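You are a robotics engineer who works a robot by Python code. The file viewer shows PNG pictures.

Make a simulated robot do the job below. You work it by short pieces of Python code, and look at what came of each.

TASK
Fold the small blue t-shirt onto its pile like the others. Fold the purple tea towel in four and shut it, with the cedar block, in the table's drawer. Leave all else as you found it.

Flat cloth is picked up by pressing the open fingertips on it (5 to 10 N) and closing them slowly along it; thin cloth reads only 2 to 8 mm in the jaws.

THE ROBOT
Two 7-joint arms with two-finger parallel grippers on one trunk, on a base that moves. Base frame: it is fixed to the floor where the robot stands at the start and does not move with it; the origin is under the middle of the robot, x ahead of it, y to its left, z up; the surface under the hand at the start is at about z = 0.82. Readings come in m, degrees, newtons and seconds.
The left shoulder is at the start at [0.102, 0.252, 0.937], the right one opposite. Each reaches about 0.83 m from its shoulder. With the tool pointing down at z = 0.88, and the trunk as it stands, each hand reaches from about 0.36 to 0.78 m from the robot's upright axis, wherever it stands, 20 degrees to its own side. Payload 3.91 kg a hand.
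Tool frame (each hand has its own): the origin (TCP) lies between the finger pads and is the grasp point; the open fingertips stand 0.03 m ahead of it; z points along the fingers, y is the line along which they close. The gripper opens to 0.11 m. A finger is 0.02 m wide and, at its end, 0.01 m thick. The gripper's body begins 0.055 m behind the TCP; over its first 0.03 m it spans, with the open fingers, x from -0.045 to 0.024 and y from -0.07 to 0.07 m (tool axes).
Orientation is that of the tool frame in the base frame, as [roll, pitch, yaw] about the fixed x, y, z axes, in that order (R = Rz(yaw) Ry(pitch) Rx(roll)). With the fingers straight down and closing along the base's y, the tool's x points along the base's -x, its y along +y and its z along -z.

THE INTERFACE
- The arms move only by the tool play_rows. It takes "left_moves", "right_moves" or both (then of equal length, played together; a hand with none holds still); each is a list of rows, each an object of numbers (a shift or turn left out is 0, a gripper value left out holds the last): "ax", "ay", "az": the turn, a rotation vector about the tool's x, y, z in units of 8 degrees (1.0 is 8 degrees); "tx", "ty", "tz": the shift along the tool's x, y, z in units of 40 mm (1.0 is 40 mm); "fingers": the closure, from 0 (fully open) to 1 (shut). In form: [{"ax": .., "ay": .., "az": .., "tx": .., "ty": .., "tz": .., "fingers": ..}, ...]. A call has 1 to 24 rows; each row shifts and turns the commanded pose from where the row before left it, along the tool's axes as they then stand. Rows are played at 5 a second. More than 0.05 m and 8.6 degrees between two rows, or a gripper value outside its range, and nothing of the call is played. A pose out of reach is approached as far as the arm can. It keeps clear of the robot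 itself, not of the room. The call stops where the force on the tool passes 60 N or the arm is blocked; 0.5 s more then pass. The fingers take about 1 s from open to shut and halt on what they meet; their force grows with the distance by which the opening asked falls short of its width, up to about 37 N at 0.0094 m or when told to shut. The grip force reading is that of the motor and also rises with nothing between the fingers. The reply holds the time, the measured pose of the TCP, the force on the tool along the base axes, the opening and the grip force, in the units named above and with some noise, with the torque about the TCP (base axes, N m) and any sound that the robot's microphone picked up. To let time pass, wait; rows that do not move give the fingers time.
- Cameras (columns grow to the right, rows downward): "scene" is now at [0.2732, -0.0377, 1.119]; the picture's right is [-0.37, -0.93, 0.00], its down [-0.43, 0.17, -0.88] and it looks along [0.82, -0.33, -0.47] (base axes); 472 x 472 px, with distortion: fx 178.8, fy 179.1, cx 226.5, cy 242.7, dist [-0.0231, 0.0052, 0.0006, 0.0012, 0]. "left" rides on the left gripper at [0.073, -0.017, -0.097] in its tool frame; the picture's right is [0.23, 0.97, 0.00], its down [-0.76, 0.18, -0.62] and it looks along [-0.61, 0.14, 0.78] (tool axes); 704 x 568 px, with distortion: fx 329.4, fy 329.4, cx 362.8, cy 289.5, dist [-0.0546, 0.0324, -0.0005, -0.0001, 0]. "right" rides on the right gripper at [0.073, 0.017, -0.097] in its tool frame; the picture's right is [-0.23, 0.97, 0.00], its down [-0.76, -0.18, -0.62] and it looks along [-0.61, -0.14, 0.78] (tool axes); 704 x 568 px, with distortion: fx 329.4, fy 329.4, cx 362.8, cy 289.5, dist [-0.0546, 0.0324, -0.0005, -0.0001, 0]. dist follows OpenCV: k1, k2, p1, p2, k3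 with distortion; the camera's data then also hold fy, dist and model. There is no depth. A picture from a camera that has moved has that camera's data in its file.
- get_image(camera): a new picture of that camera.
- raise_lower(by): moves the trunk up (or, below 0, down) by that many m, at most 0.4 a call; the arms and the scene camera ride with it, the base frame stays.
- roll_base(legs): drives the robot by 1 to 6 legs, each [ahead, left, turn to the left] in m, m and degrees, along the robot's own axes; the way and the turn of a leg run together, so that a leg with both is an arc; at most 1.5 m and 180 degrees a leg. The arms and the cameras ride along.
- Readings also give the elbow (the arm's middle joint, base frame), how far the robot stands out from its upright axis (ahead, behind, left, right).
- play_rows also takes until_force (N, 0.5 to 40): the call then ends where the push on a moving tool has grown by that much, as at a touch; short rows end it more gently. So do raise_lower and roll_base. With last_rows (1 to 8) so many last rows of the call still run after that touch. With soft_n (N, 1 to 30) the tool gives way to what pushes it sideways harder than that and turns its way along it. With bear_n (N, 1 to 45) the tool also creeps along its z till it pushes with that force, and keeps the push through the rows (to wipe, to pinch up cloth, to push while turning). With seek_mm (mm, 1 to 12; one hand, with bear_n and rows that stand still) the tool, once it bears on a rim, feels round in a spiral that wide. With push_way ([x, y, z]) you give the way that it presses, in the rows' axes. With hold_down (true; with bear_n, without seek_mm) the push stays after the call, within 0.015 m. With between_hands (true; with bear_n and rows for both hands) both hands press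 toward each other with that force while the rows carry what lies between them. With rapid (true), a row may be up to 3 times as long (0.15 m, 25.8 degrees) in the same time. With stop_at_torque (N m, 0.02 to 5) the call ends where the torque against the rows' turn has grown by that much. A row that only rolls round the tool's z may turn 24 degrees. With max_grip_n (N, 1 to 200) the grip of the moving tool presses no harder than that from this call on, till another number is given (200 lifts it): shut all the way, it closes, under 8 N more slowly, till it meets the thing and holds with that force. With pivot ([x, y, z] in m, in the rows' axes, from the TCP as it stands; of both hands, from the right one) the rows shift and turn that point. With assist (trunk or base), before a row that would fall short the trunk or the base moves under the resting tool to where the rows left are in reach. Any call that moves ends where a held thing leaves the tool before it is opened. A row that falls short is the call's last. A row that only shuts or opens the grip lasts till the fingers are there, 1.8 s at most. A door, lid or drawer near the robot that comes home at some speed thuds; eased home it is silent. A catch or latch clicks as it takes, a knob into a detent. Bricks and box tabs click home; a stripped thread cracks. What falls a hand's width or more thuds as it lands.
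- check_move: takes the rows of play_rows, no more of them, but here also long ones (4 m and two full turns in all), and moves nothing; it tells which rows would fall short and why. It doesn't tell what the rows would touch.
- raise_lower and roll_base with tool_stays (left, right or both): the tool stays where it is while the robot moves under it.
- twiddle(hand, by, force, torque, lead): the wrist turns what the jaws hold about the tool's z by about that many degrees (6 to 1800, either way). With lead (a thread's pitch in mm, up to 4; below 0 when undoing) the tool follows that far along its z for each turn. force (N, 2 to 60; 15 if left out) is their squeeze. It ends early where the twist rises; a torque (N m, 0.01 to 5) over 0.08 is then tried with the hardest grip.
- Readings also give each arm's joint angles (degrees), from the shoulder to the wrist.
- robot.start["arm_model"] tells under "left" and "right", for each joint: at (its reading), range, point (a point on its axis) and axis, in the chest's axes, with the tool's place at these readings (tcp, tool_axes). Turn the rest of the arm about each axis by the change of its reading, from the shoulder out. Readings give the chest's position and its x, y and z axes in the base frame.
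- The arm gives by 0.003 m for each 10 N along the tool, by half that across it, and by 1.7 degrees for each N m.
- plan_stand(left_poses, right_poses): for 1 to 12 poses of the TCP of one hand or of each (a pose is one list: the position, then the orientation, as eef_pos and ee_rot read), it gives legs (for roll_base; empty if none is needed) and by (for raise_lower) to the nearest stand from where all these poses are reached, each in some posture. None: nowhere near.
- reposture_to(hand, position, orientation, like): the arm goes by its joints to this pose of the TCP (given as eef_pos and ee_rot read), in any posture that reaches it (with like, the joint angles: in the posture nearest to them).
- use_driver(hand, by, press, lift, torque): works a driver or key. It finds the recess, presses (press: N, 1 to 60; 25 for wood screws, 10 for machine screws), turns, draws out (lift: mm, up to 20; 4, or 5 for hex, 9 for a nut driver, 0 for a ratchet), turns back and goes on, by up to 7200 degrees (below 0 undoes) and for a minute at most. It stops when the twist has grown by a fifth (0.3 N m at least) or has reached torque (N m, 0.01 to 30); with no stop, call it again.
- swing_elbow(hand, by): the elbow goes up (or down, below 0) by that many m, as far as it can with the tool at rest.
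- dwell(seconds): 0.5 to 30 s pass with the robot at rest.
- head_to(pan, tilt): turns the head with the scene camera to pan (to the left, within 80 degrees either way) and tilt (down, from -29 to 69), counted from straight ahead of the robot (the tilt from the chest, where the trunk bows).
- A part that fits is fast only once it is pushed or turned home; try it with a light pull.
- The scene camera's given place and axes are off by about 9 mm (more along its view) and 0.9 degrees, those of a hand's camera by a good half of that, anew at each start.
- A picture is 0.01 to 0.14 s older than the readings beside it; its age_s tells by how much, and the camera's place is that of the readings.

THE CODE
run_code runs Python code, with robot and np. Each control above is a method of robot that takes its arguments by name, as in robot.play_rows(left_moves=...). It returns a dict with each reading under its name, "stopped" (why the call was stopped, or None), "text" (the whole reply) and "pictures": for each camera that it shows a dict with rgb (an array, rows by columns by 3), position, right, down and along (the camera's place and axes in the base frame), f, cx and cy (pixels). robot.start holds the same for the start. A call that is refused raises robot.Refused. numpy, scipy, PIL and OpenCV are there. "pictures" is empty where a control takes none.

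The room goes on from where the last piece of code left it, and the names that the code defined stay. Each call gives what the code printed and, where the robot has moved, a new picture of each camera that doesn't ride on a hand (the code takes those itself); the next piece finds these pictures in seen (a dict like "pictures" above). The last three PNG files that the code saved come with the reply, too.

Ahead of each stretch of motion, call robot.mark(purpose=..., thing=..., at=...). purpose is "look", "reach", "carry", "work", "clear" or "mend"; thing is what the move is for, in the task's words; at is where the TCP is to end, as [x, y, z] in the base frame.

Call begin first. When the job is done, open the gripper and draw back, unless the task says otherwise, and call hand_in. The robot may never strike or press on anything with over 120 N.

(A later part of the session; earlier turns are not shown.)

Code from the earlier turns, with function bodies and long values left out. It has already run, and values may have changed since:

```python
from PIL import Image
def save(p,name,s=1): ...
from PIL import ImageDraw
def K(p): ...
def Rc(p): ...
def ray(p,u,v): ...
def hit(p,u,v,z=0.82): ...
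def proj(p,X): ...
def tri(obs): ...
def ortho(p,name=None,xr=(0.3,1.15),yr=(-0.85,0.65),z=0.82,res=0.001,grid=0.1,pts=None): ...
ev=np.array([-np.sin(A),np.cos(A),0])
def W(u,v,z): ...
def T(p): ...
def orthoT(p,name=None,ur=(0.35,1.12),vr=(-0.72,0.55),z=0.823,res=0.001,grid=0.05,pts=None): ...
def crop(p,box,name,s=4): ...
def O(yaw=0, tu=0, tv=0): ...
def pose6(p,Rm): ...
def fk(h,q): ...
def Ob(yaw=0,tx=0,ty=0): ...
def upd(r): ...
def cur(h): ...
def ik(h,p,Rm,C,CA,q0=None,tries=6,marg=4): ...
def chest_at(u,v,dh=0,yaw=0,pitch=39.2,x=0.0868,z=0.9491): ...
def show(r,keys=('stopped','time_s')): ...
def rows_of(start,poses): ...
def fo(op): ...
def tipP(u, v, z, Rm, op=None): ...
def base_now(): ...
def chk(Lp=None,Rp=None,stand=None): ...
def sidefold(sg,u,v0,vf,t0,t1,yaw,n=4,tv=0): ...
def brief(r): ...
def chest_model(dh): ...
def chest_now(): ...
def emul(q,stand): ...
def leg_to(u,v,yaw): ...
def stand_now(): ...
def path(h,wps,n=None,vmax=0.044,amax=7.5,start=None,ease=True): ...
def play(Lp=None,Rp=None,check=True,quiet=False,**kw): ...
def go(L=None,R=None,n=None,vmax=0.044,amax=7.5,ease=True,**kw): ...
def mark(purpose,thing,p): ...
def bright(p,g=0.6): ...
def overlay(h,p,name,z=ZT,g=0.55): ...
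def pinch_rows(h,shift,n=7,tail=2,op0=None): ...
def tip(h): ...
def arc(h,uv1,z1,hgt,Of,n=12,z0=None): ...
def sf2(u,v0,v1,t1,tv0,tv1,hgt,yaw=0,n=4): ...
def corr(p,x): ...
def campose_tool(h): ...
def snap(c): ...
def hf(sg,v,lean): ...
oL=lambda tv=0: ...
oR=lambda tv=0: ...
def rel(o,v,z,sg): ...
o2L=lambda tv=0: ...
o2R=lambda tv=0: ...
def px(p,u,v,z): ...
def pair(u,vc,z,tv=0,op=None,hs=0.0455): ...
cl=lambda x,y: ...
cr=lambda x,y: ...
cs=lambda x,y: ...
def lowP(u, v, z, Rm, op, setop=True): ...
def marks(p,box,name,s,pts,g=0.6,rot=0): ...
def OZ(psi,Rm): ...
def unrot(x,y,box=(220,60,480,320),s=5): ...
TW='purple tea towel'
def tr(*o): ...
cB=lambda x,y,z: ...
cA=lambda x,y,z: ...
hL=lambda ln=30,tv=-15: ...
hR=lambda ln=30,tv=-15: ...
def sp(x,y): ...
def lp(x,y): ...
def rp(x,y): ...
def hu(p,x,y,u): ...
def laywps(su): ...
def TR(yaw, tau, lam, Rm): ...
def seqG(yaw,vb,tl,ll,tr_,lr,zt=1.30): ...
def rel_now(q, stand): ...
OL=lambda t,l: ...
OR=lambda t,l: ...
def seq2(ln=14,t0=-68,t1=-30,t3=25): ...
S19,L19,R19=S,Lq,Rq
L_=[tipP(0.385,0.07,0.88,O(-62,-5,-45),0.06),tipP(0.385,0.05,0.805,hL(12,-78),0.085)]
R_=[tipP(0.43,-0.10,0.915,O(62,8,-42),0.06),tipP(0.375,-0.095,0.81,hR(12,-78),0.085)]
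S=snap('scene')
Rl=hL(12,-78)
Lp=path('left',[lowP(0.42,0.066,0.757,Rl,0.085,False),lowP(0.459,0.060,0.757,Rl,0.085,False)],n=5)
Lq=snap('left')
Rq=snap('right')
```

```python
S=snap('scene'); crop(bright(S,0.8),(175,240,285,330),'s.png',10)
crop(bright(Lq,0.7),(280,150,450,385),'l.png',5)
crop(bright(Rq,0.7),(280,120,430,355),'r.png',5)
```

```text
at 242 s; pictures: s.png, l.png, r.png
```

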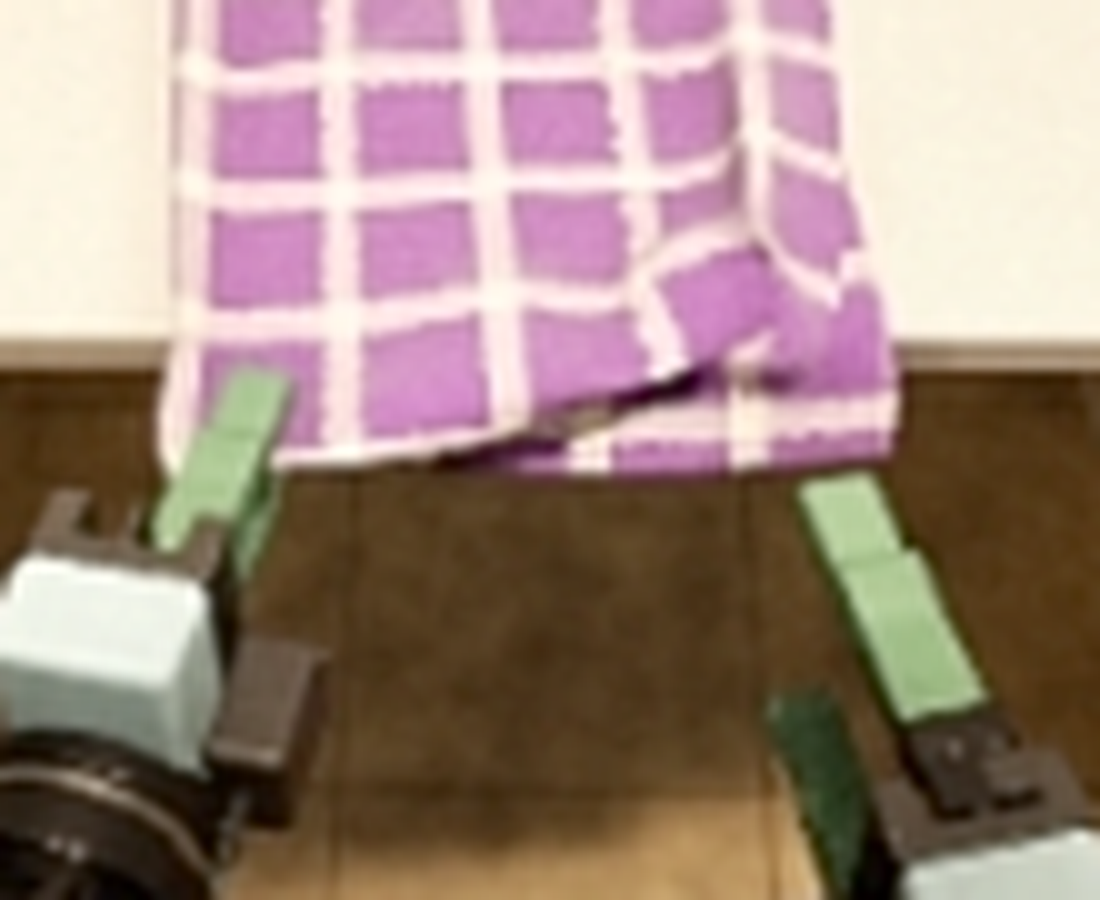

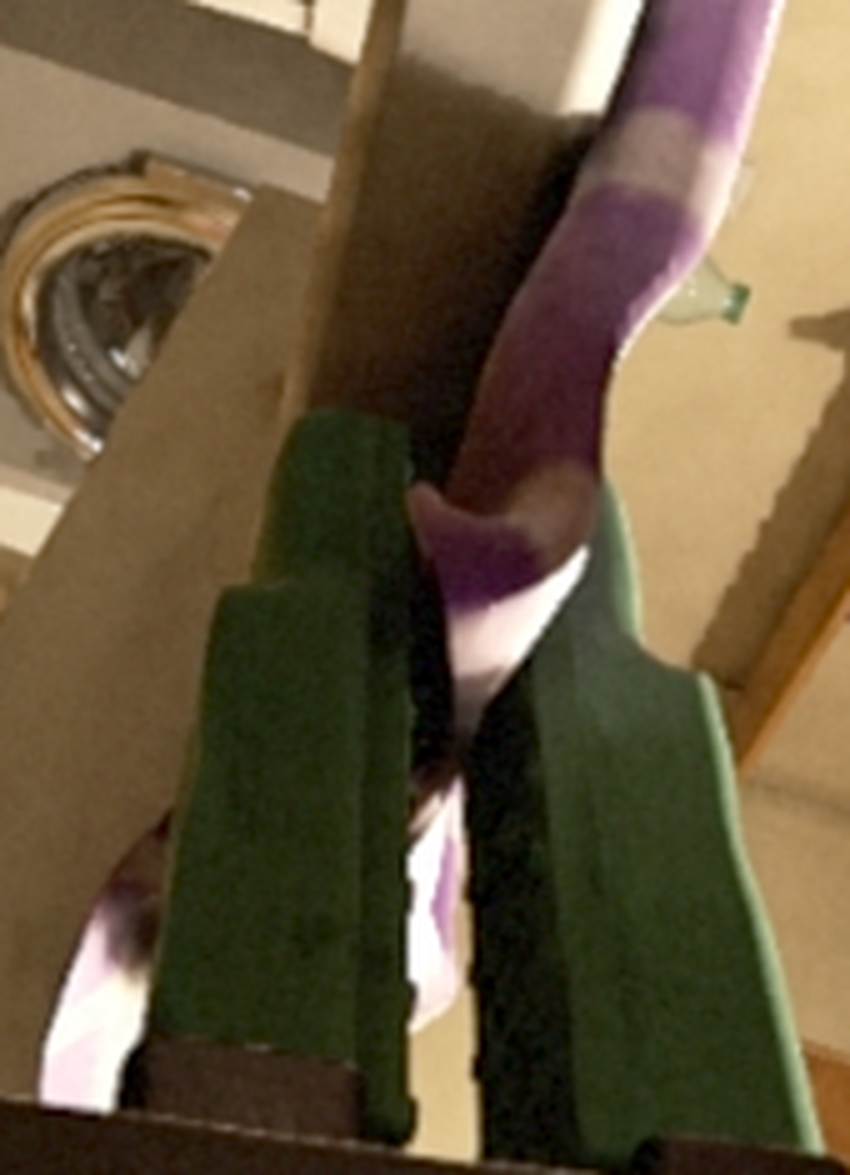

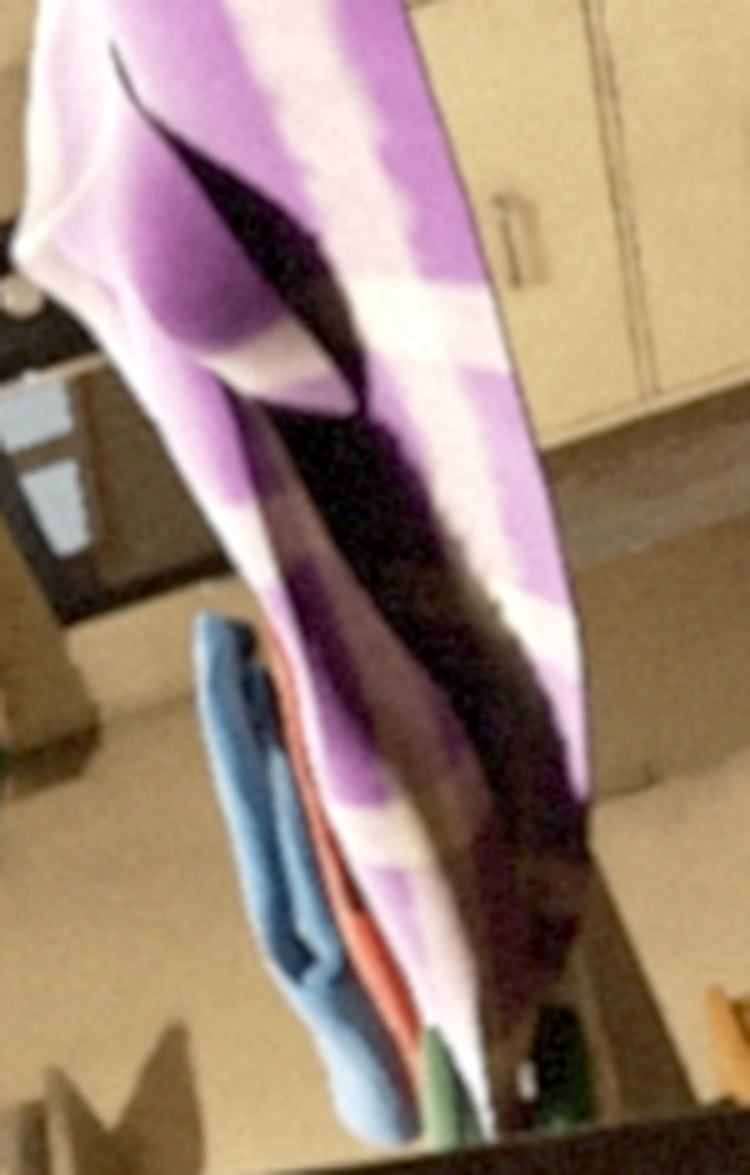

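```python
q=tipP(0.394,0.076,0.826,hL(12,-72))
mark('work',TW,q)
go(L=[q],n=4)
S=snap('scene'); crop(bright(S,0.8),(170,200,290,330),'s.png',8)
Rq=snap('right'); save(bright(Rq,0.7),'r.png',1.5)
Lq=snap('left'); save(bright(Lq,0.7),'l.png',1)
```

```text
stopped: None t 243.6
left T [0.3662 0.0821 0.835 ] rot [107.6, 3.7, 68.2] F [0.5, -0.1, -0.2] open 0.0076 g 31.9 q [91.0, 32.2, -121.2, 130.9, -28.4, -93.9, 21.1] elb [0.28 0.4  0.99]
right T [ 0.3461 -0.1021  0.8155] rot [-101.7, 2.6, -88.8] F [0.4, -1.0, -1.9] open 0.0857 g 0.1 q [87.6, 29.5, -127.0, 127.3, -38.7, -99.6, 23.7] elb [ 0.28 -0.4   0.97]
at 244 s; pictures: scene, s.png, r.png, l.png
```

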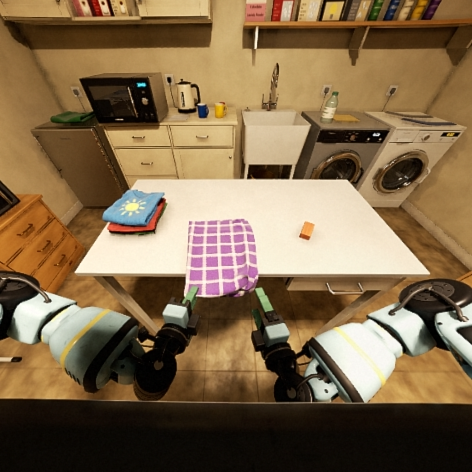

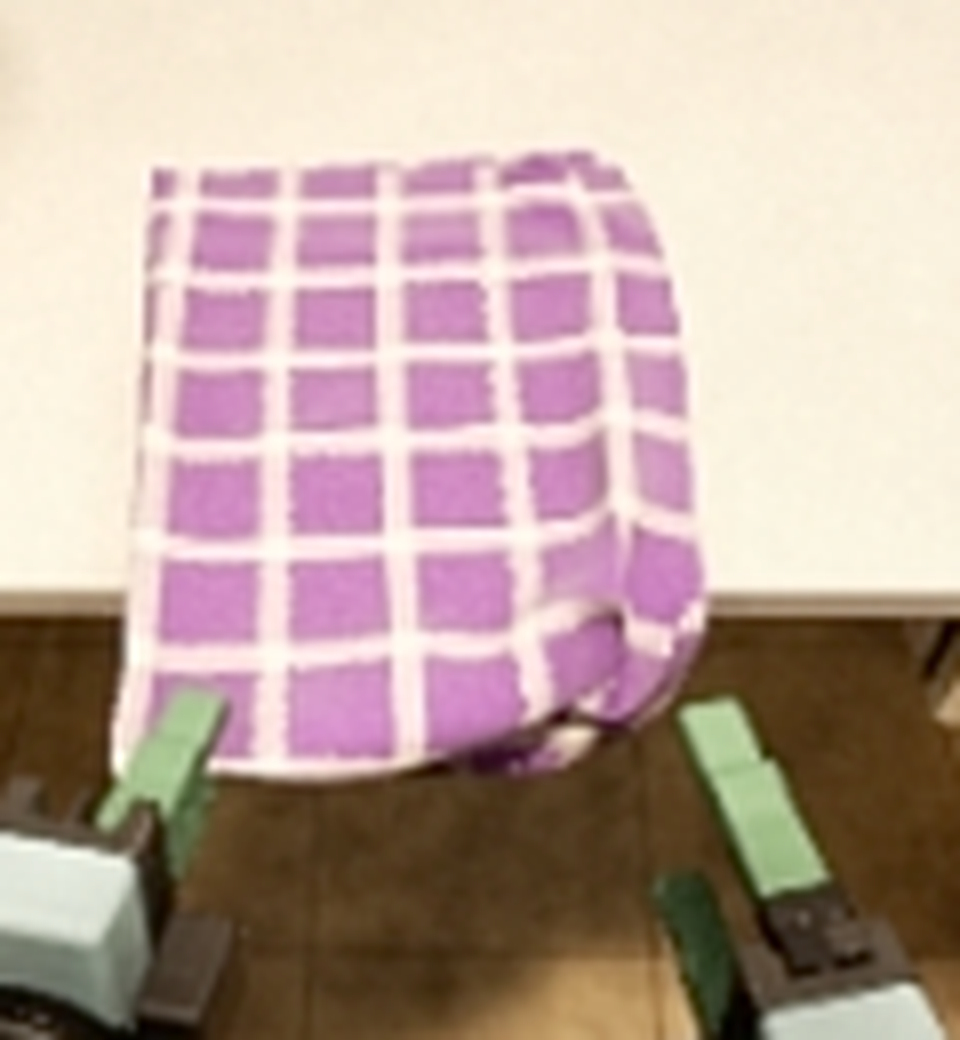

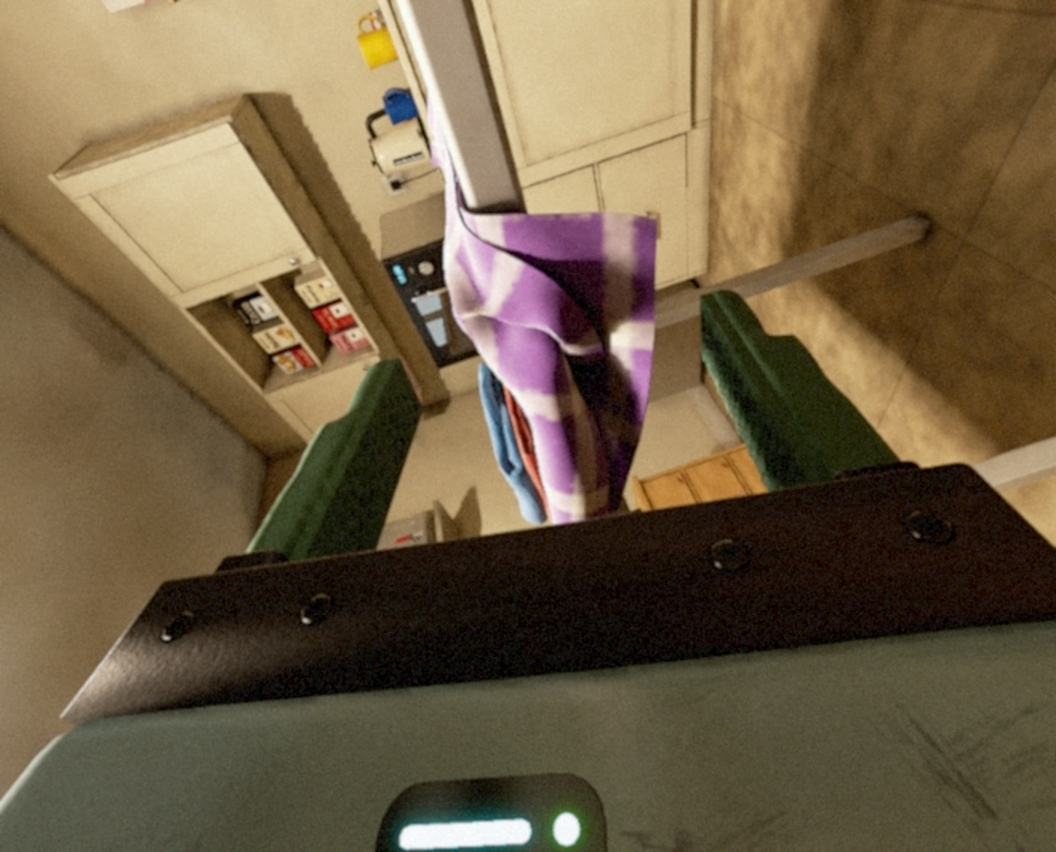

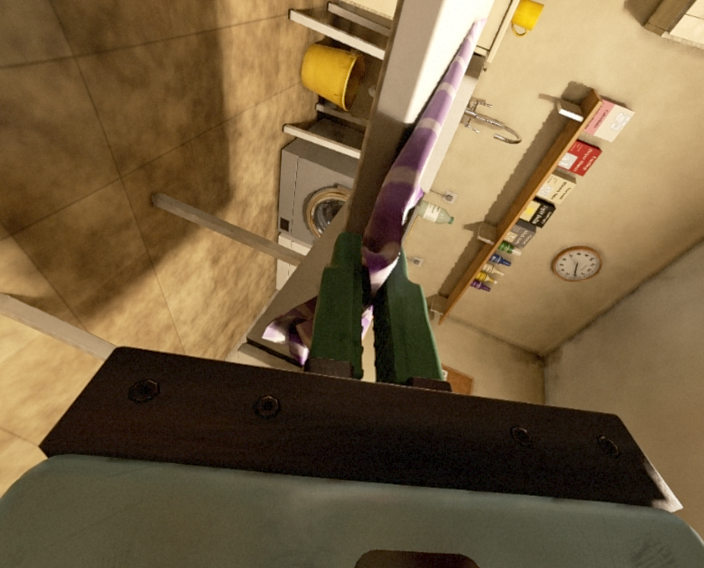

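```python
S21,L21,R21=S,Lq,Rq
crop(bright(Rq,0.7),(280,120,460,355),'r.png',5)
crop(bright(Lq,0.7),(240,280,340,380),'l.png',8)
print('corner',tr((Rq,437.5,145),(Lq,262,338)))
print('edge stripe',tr((Rq,435,225),(S,170+570/8,200+760/8)))
print('pleat top',tr((Rq,305,212),(S,170+612/8,200+608/8)))
print('top corner',tr((Rq,400,235),(S,170+575/8,200+715/8)))
```

```text
corner (array([ 0.418, -0.098,  0.759]), [0.0001, 0.0001])
edge stripe (array([ 0.412, -0.053,  0.767]), [0.0018, 0.0018])
pleat top (array([ 0.442, -0.069,  0.838]), [0.0024, 0.0024])
top corner (array([ 0.418, -0.052,  0.79 ]), [0.0041, 0.0041])
at 244 s; pictures: r.png, l.png
```

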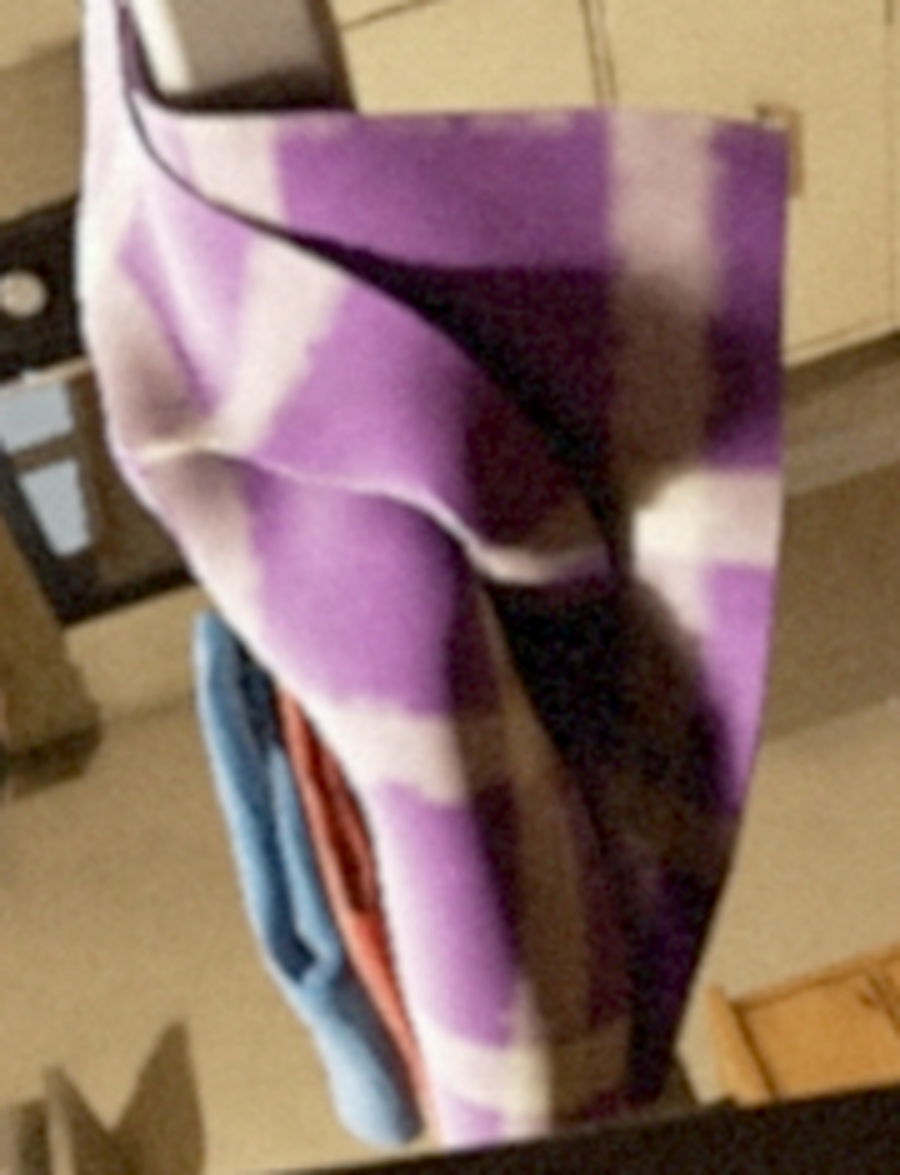

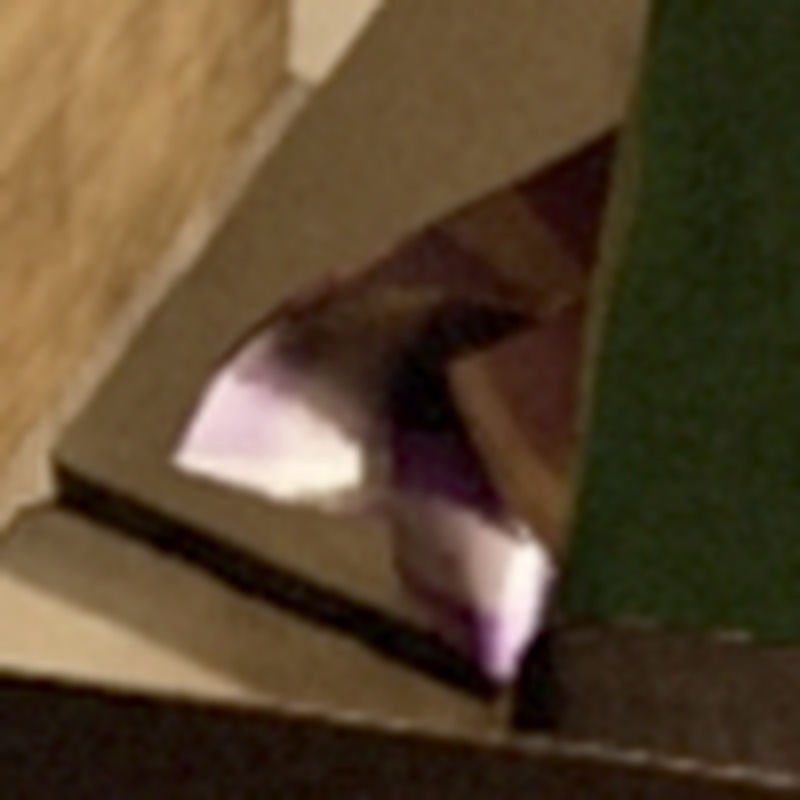

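```python
Rs=O(0,0,-42)
R_=[tipP(0.378,-0.085,0.845,O(45,6,-60),0.05),tipP(0.425,-0.070,0.862,Rs,0.038)]
mark('mend',TW,tipP(0.456,-0.07,0.825,Rs))
go(R=R_,amax=7.8)
Rq=snap('right')
I=Image.fromarray(bright(Rq,0.7)['rgb']).resize((1408,1136),Image.LANCZOS); D=ImageDraw.Draw(I)
for v in np.arange(-0.12,-0.019,0.01):
    a=proj(Rq,W(0.455,v,0.826))[0]*2; D.ellipse([a[0]-3,a[1]-3,a[0]+3,a[1]+3],fill=(255,0,0) if round(v*100)%5 else (0,255,0))
I.crop((400,100,1100,750)).resize((1400,1300),Image.LANCZOS).save('r.png')
S=snap('scene'); crop(bright(S,0.8),(170,200,290,330),'s.png',6)
```

```text
stopped: None t 247.1
left T [0.3663 0.0819 0.8349] rot [107.5, 3.8, 68.1] F [0.7, 0.2, -0.1] open 0.0076 g 32.5 q [91.0, 32.2, -121.1, 131.0, -28.4, -93.9, 21.0] elb [0.28 0.4  0.99]
right T [ 0.4047 -0.0694  0.8846] rot [-179.9, 42.1, 169.9] F [-0.6, -0.3, -1.6] open 0.0378 g 0.0 q [66.3, 19.5, -63.9, 127.4, 6.4, -108.5, 67.3] elb [ 0.24 -0.35  0.9 ]
at 247 s; pictures: scene, r.png, s.png
```

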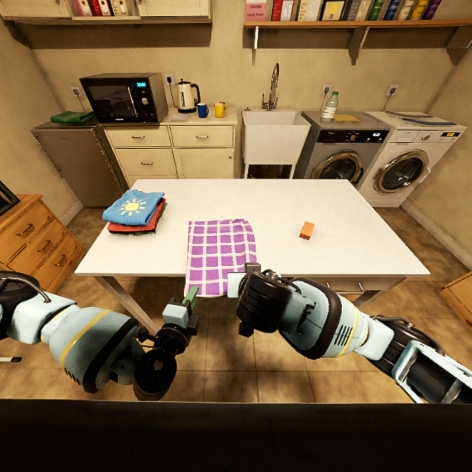

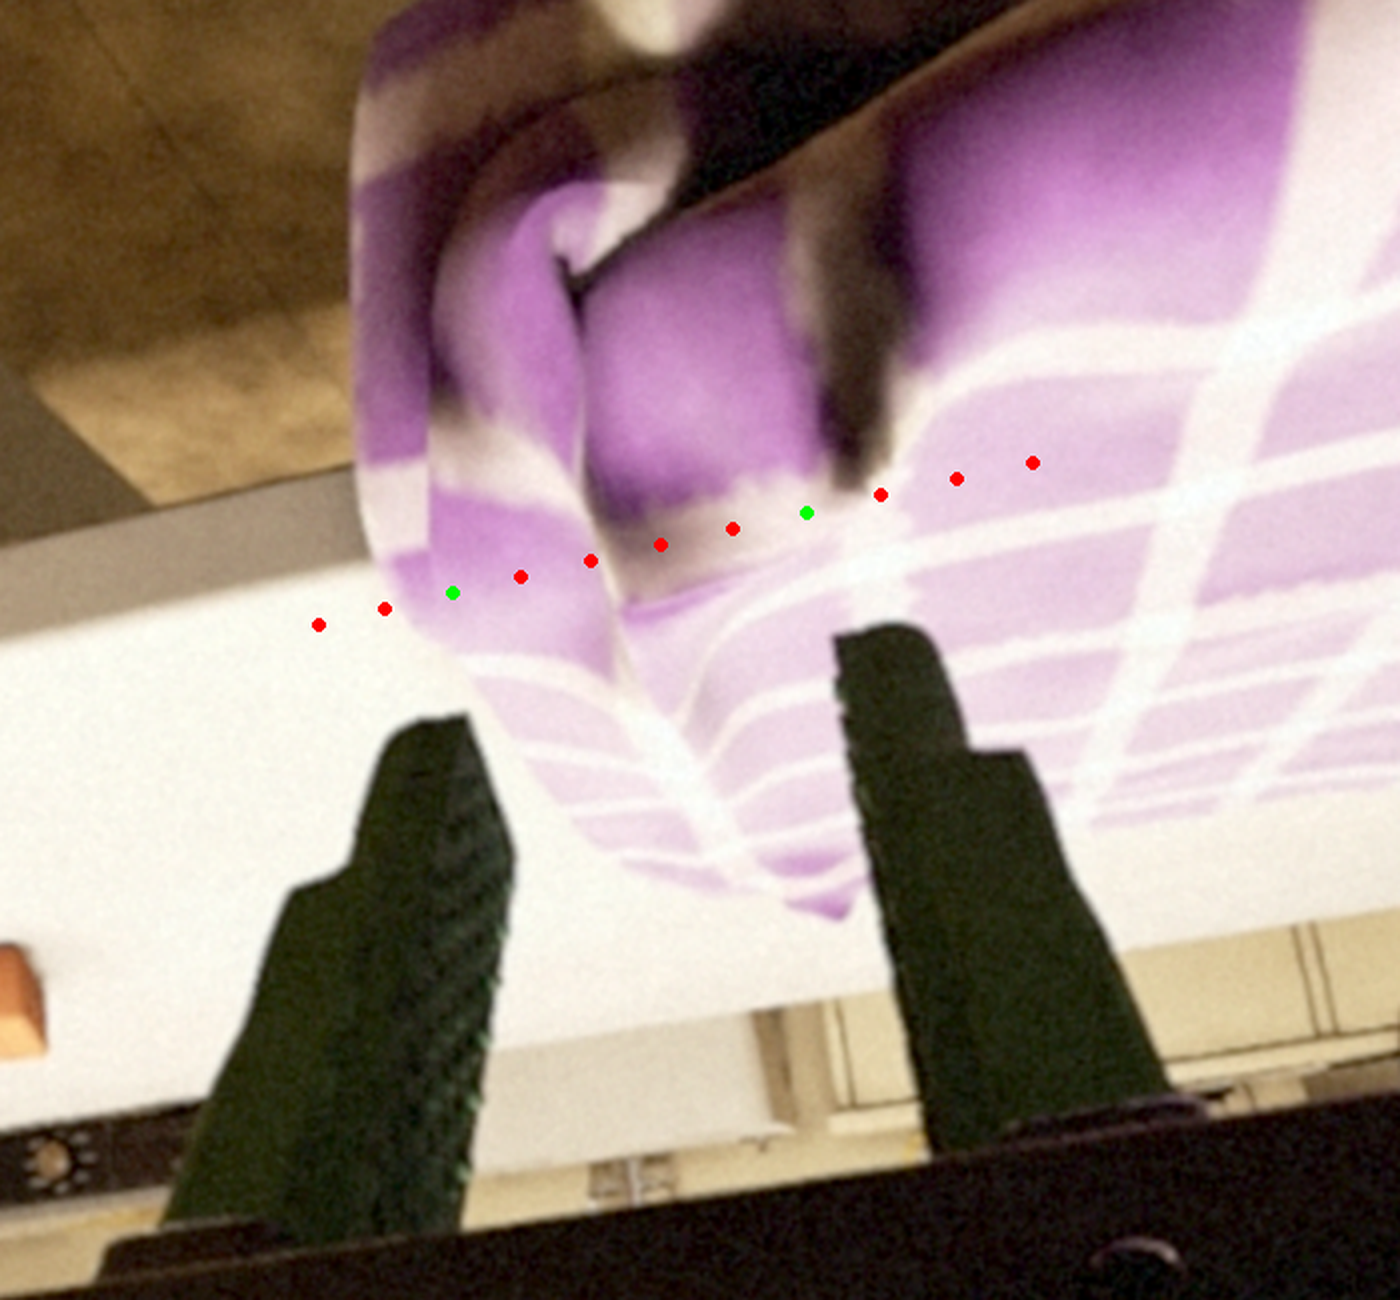

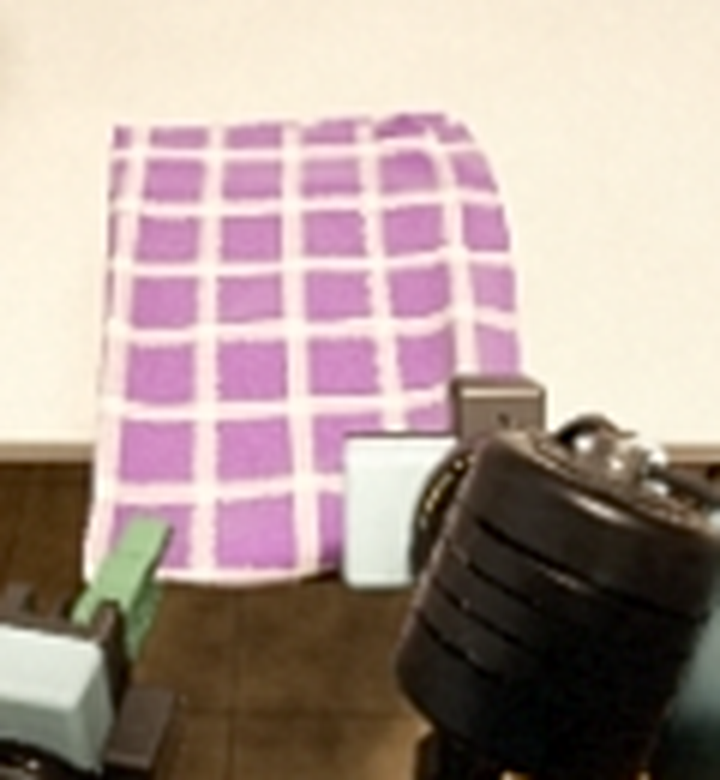

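```python
q=tipP(0.453,-0.0735,0.833,Rs,0.036)
mark('mend',TW,q)
go(R=[q],n=3,quiet=True)
p,Rm=cur('right'); n=6; t=Rm.T@(-ev*0.017)/0.04/n
rows=[{}]*4+[dict(tx=float(t[0]),ty=float(t[1]),tz=float(t[2]),fingers=float(fo(0.036+0.04*(i+1)/n))) for i in range(n)]
r=robot.play_rows(right_moves=rows,bear_n=4.5); upd(r); show(r); print(tip('right'))
Rq=snap('right'); save(bright(Rq,0.7),'r.png',1.5)
```

```text
stopped: None t 250.7
left T [0.3653 0.0821 0.835 ] rot [107.5, 3.8, 68.1] F [0.3, 0.2, -0.1] open 0.0076 g 32.2 q [91.0, 32.2, -121.2, 131.1, -28.4, -94.0, 21.0] elb [0.28 0.4  0.99]
right T [ 0.44   -0.0891  0.8472] rot [179.2, 42.0, 169.5] F [-2.5, 1.3, 1.8] open 0.076 g 1.4 q [64.0, 23.9, -62.1, 120.8, 6.8, -96.7, 65.6] elb [ 0.22 -0.37  0.89]
[ 0.46009164 -0.08874863  0.82490783]
at 251 s; pictures: scene, r.png
```

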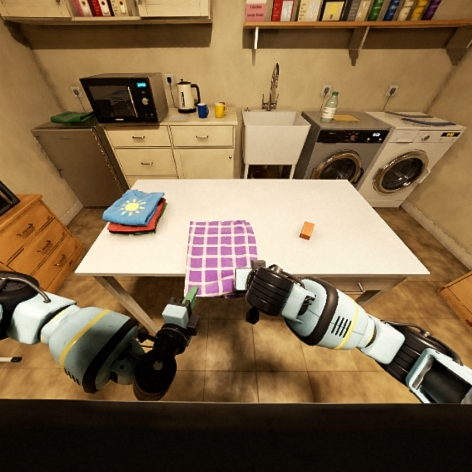

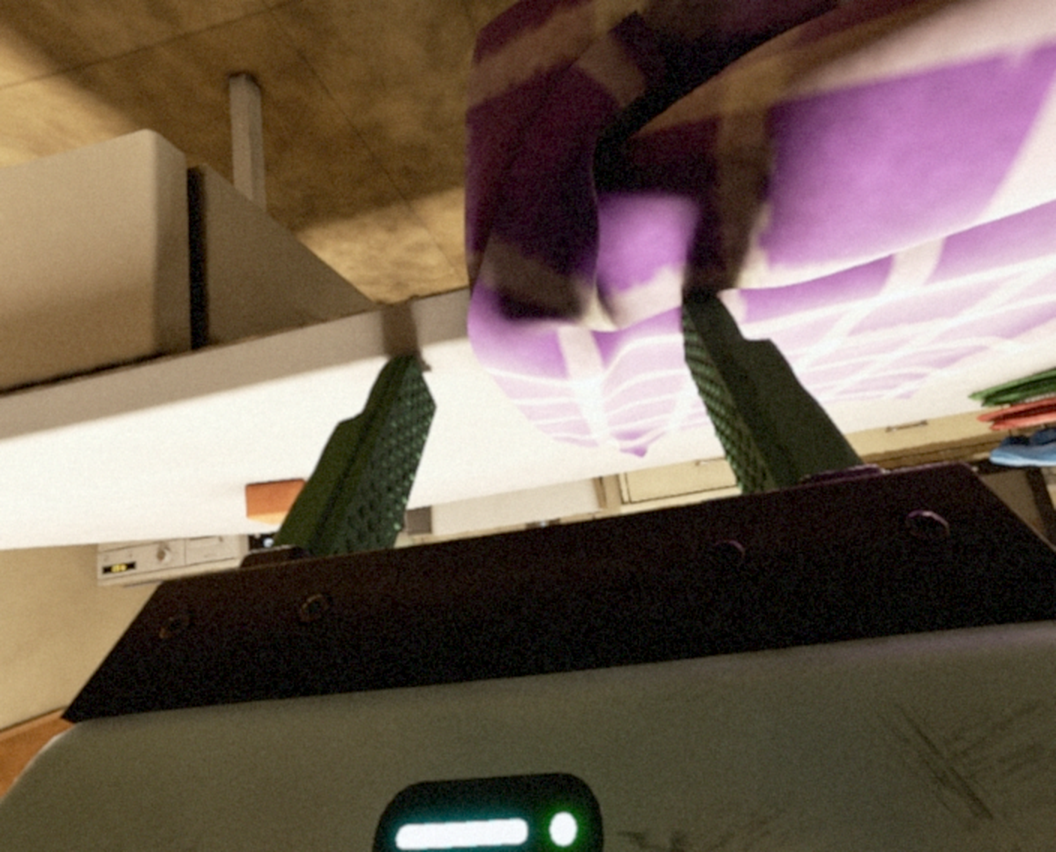

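```python
Rr=hR(12,-78)
R_=[tipP(0.425,-0.095,0.862,O(10,0,-45)),tipP(0.372,-0.095,0.835,O(58,8,-65)),tipP(0.378,-0.08,0.79,Rr,0.10)]
mark('reach',TW,R_[-1])
go(R=R_,amax=7.8)
S=snap('scene'); crop(bright(S,0.8),(170,200,290,330),'s.png',8)
Rq=snap('right'); save(bright(Rq,0.7),'r.png',1.5)
Lq=snap('left'); crop(bright(Lq,0.7),(240,280,340,380),'l.png',6)
```

```text
stopped: None t 254.2
left T [0.3657 0.082  0.8349] rot [107.5, 3.8, 68.1] F [0.4, 0.1, -0.2] open 0.0076 g 32.0 q [91.1, 32.2, -121.2, 131.1, -28.4, -94.0, 21.0] elb [0.28 0.4  0.99]
right T [ 0.3509 -0.0873  0.7938] rot [-102.0, 1.7, -89.0] F [0.1, -0.6, -1.8] open 0.1012 g 0.0 q [77.8, 30.5, -117.4, 122.2, -42.6, -93.4, 17.5] elb [ 0.25 -0.41  0.94]
at 254 s; pictures: scene, s.png, r.png, l.png
```

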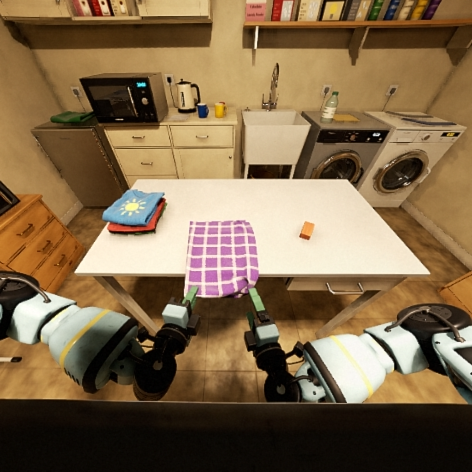

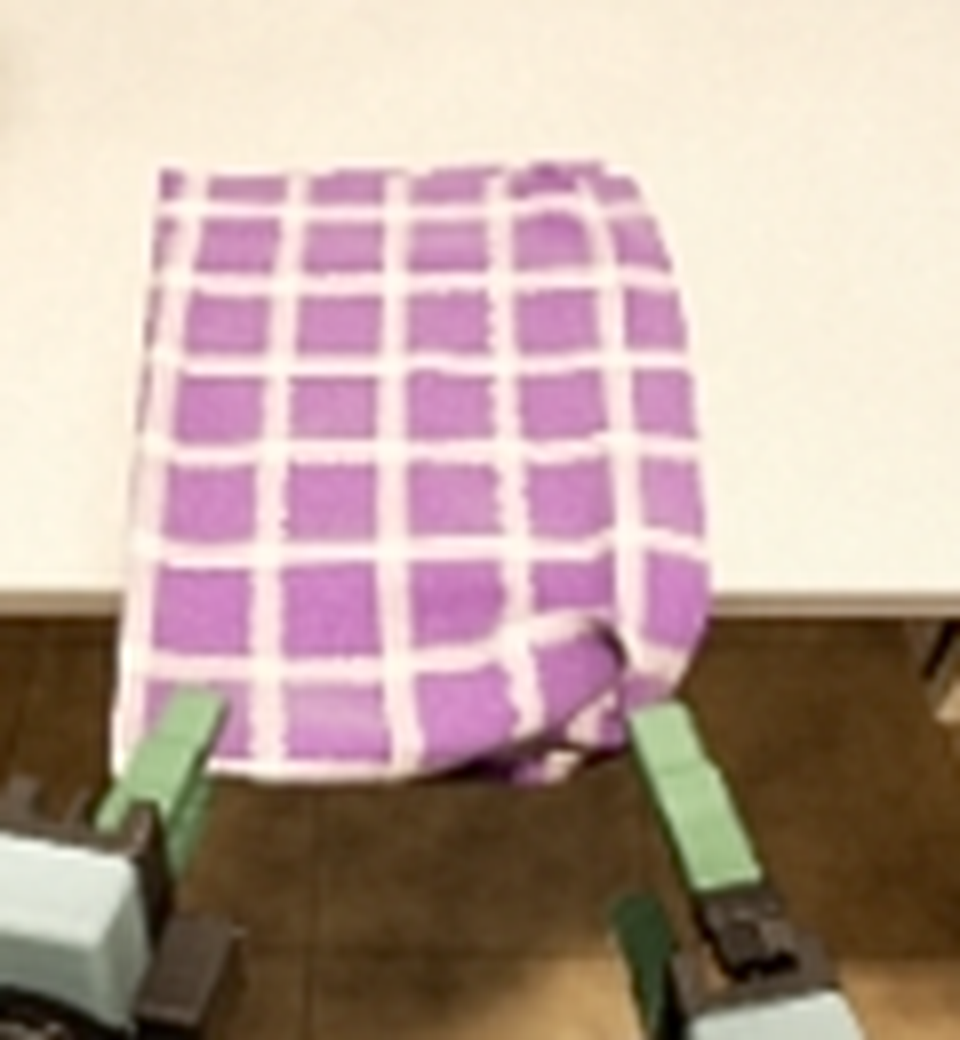

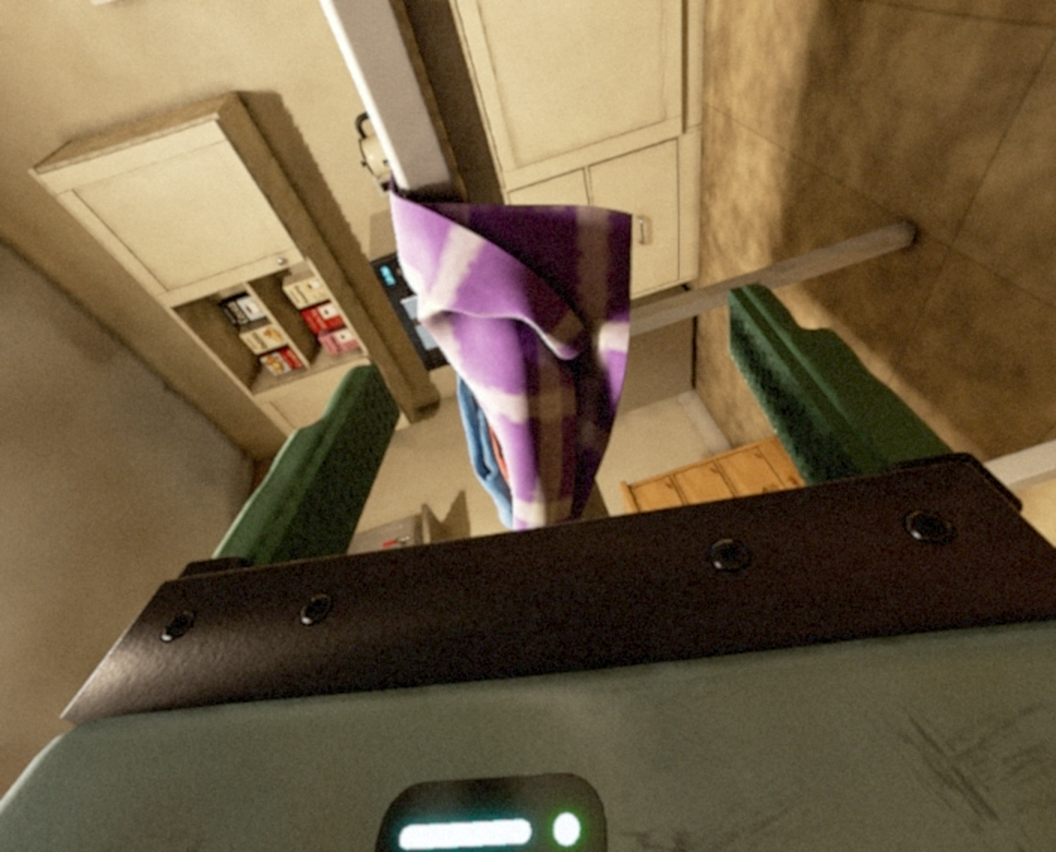

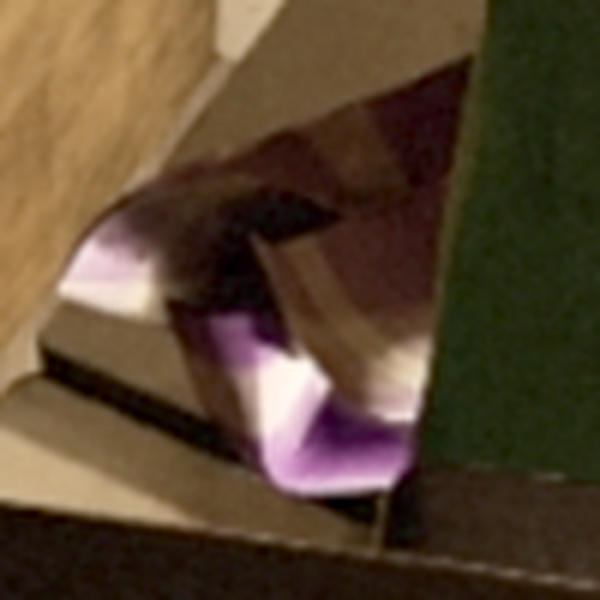

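```python
S22,L22,R22=S,Lq,Rq
print('corner',tr((Rq,420.7,141.3),(Lq,249.7,328.7)))
print('edge stripe',tr((Rq,418,224),(S,170+555/8,200+775/8)))
print('top corner',tr((Rq,386,222),(Lq,240+170/6,280+300/6)))
print('far edge',[np.round(T(hit(S,170+x/8,200+y/8,0.826))[:2],3) for x,y in ((162,172),(400,175),(605,162))])
```

```text
corner (array([ 0.418, -0.092,  0.747]), [0.0006, 0.0006])
edge stripe (array([ 0.412, -0.048,  0.756]), [0.0009, 0.0009])
top corner (array([ 0.407, -0.059,  0.773]), [0.0017, 0.0017])
far edge [array([0.696, 0.138]), array([0.694, 0.019]), array([ 0.704, -0.083])]
at 254 s; pictures: none, as the robot has not moved
```

```python
Rr=hR(12,-81)
Rp=path('right',[lowP(0.41,-0.08,0.731,Rr,0.108,True),lowP(0.459,-0.068,0.731,Rr,0.108,True)],n=4)
for u,v,z,op in [(0.456,-0.068,0.740,0.105),(0.441,-0.070,0.749,0.10),(0.428,-0.072,0.762,0.088),(0.418,-0.074,0.777,0.072),(0.411,-0.076,0.793,0.052),(0.407,-0.078,0.806,0.032),(0.406,-0.079,0.813,0.014),(0.406,-0.079,0.816,0.0),(0.406,-0.079,0.816,0.0),(0.406,-0.079,0.816,0.0)]:
    Rp.append(lowP(u,v,z,Rr,op))
mark('reach',TW,Rp[-1])
play(Rp=Rp); print(tip('right'))
S=snap('scene'); crop(bright(S,0.8),(170,200,290,330),'s.png',8)
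Rq=snap('right'); save(bright(Rq,0.7),'r.png',1.5)
```

```text
stopped: None t 257.1
left T [0.3657 0.082  0.8348] rot [107.5, 3.8, 68.1] F [0.5, 0.1, 0.1] open 0.0076 g 32.2 q [91.1, 32.2, -121.1, 131.2, -28.4, -94.0, 21.0] elb [0.28 0.4  0.99]
right T [ 0.3782 -0.0855  0.8261] rot [-98.9, 2.1, -88.4] F [0.5, -0.8, -1.9] open 0.0029 g 36.5 q [81.7, 31.6, -115.0, 123.6, -41.4, -91.3, 16.7] elb [ 0.26 -0.41  0.95]
left_mean force [0.4, 0.07, 0.03]
right_mean force [0.52, -0.61, -1.96]
[ 0.4071101  -0.07921261  0.82146181]
at 257 s; pictures: scene, s.png, r.png
```

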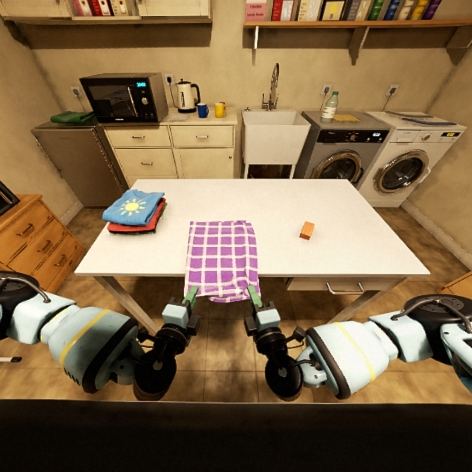

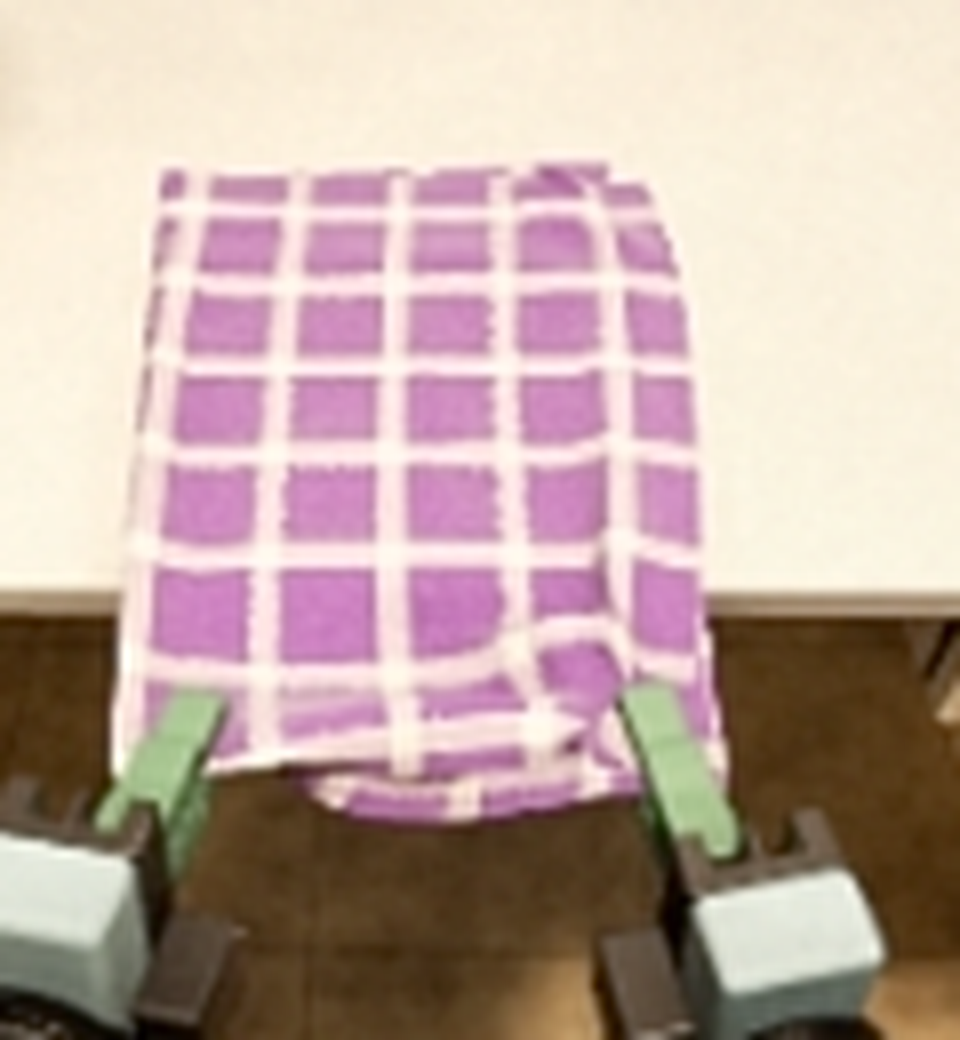

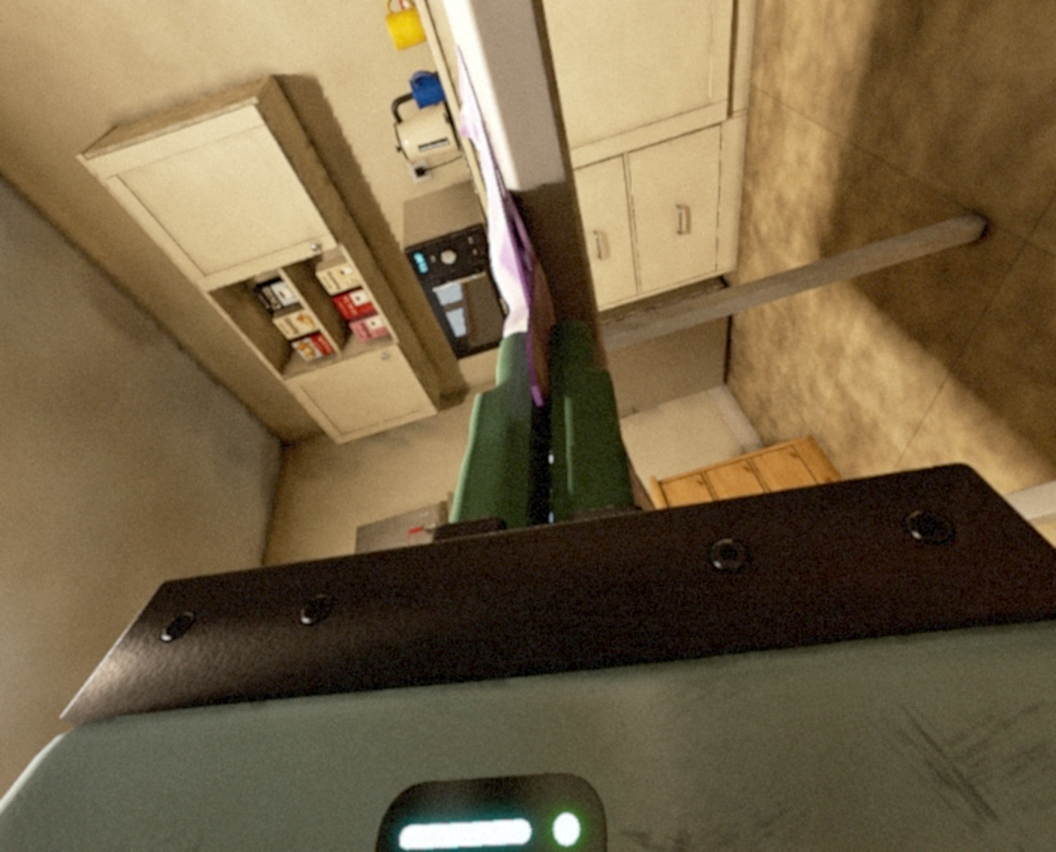

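```python
L_=[tipP(0.35,0.076,0.835,hL(14,-48)),tipP(0.287,0.076,0.858,hL(16,-14))]
R_=[tipP(0.358,-0.079,0.833,hR(14,-52)),tipP(0.291,-0.079,0.858,hR(16,-14))]
mark('work',TW,R_[-1])
go(L=L_,R=R_,vmax=0.022)
S=snap('scene'); crop(bright(S,0.8),(150,210,310,370),'s.png',6)
Rq=snap('right'); save(bright(Rq,0.7),'r.png',1)
```

```text
NOT PLAYED: left hand would fall short: row 5, 6, 7, 8, 9 (row 5: joint 4 at its end (1 is at the shoulder); short by 0.007 m and 3.0 degrees; the last pose is in reach with the trunk moved by 0.05 m; with assist the robot looks for a place from which the rows are in reach)
right hand would fall short: row 7, 8 (row 7: joint 4 at its end (1 is at the shoulder); short by 0.014 m and 8.0 degrees; another posture of the arm reaches the last pose; with assist the robot looks for a place from which the rows are in reach)
Traceback (most recent call last):
  File "code134", line 4, in <module>
    go(L=L_,R=R_,vmax=0.022)
    ~~^^^^^^^^^^^^^^^^^^^^^^
  File "code16", line 41, in go
    return play(None if L is None else path('left',L,n,vmax,amax,ease=ease),None if R is None else path('right',R,n,vmax,amax,ease=ease),**kw)
  File "code16", line 32, in play
    if 'fall short' in c['text']: print('NOT PLAYED:',c['text']); raise RuntimeError('reach')
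                                                                  ^^^^^^^^^^^^^^^^^^^^^^^^^^^
RuntimeError: reach
at 257 s; pictures: scene
```

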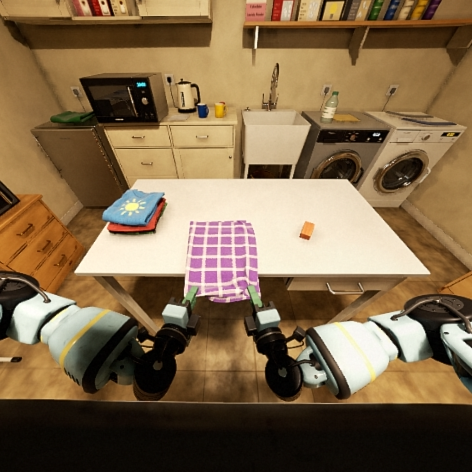

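```python
def tryp(ln,t_mid,t_end,um=0.375):
    L_=[tipP(um,0.076,0.84,hL(ln,t_mid)),tipP(0.287,0.076,0.858,hL(ln,t_end))]
    R_=[tipP(um+0.008,-0.079,0.838,hR(ln,t_mid)),tipP(0.291,-0.079,0.858,hR(ln,t_end))]
    n=12
    Lp=path('left',L_,n); Rp=path('right',R_,n)
    for u,z,t in [(0.335,0.917,min(t_end,0)),(0.42,0.942,0),(0.50,0.905,12),(0.546,0.845,24)]:
        Lp.append(tipP(u,0.076,z,hL(ln,t))); Rp.append(tipP(u,-0.079,z,hR(ln,t)))
    return L_,R_,brief(chk(Lp,Rp))
for a in [(12,-35,-8),(12,-30,0),(8,-35,-8),(16,-30,-3),(20,-30,0)]:
    print(a,tryp(*a)[2])
```

```text
(12, -35, -8) OK every row is in reach
(12, -30, 0) OK every row is in reach
(8, -35, -8) OK every row is in reach
(16, -30, -3) OK every row is in reach
(20, -30, 0) OK every row is in reach
at 257 s; pictures: scene
```

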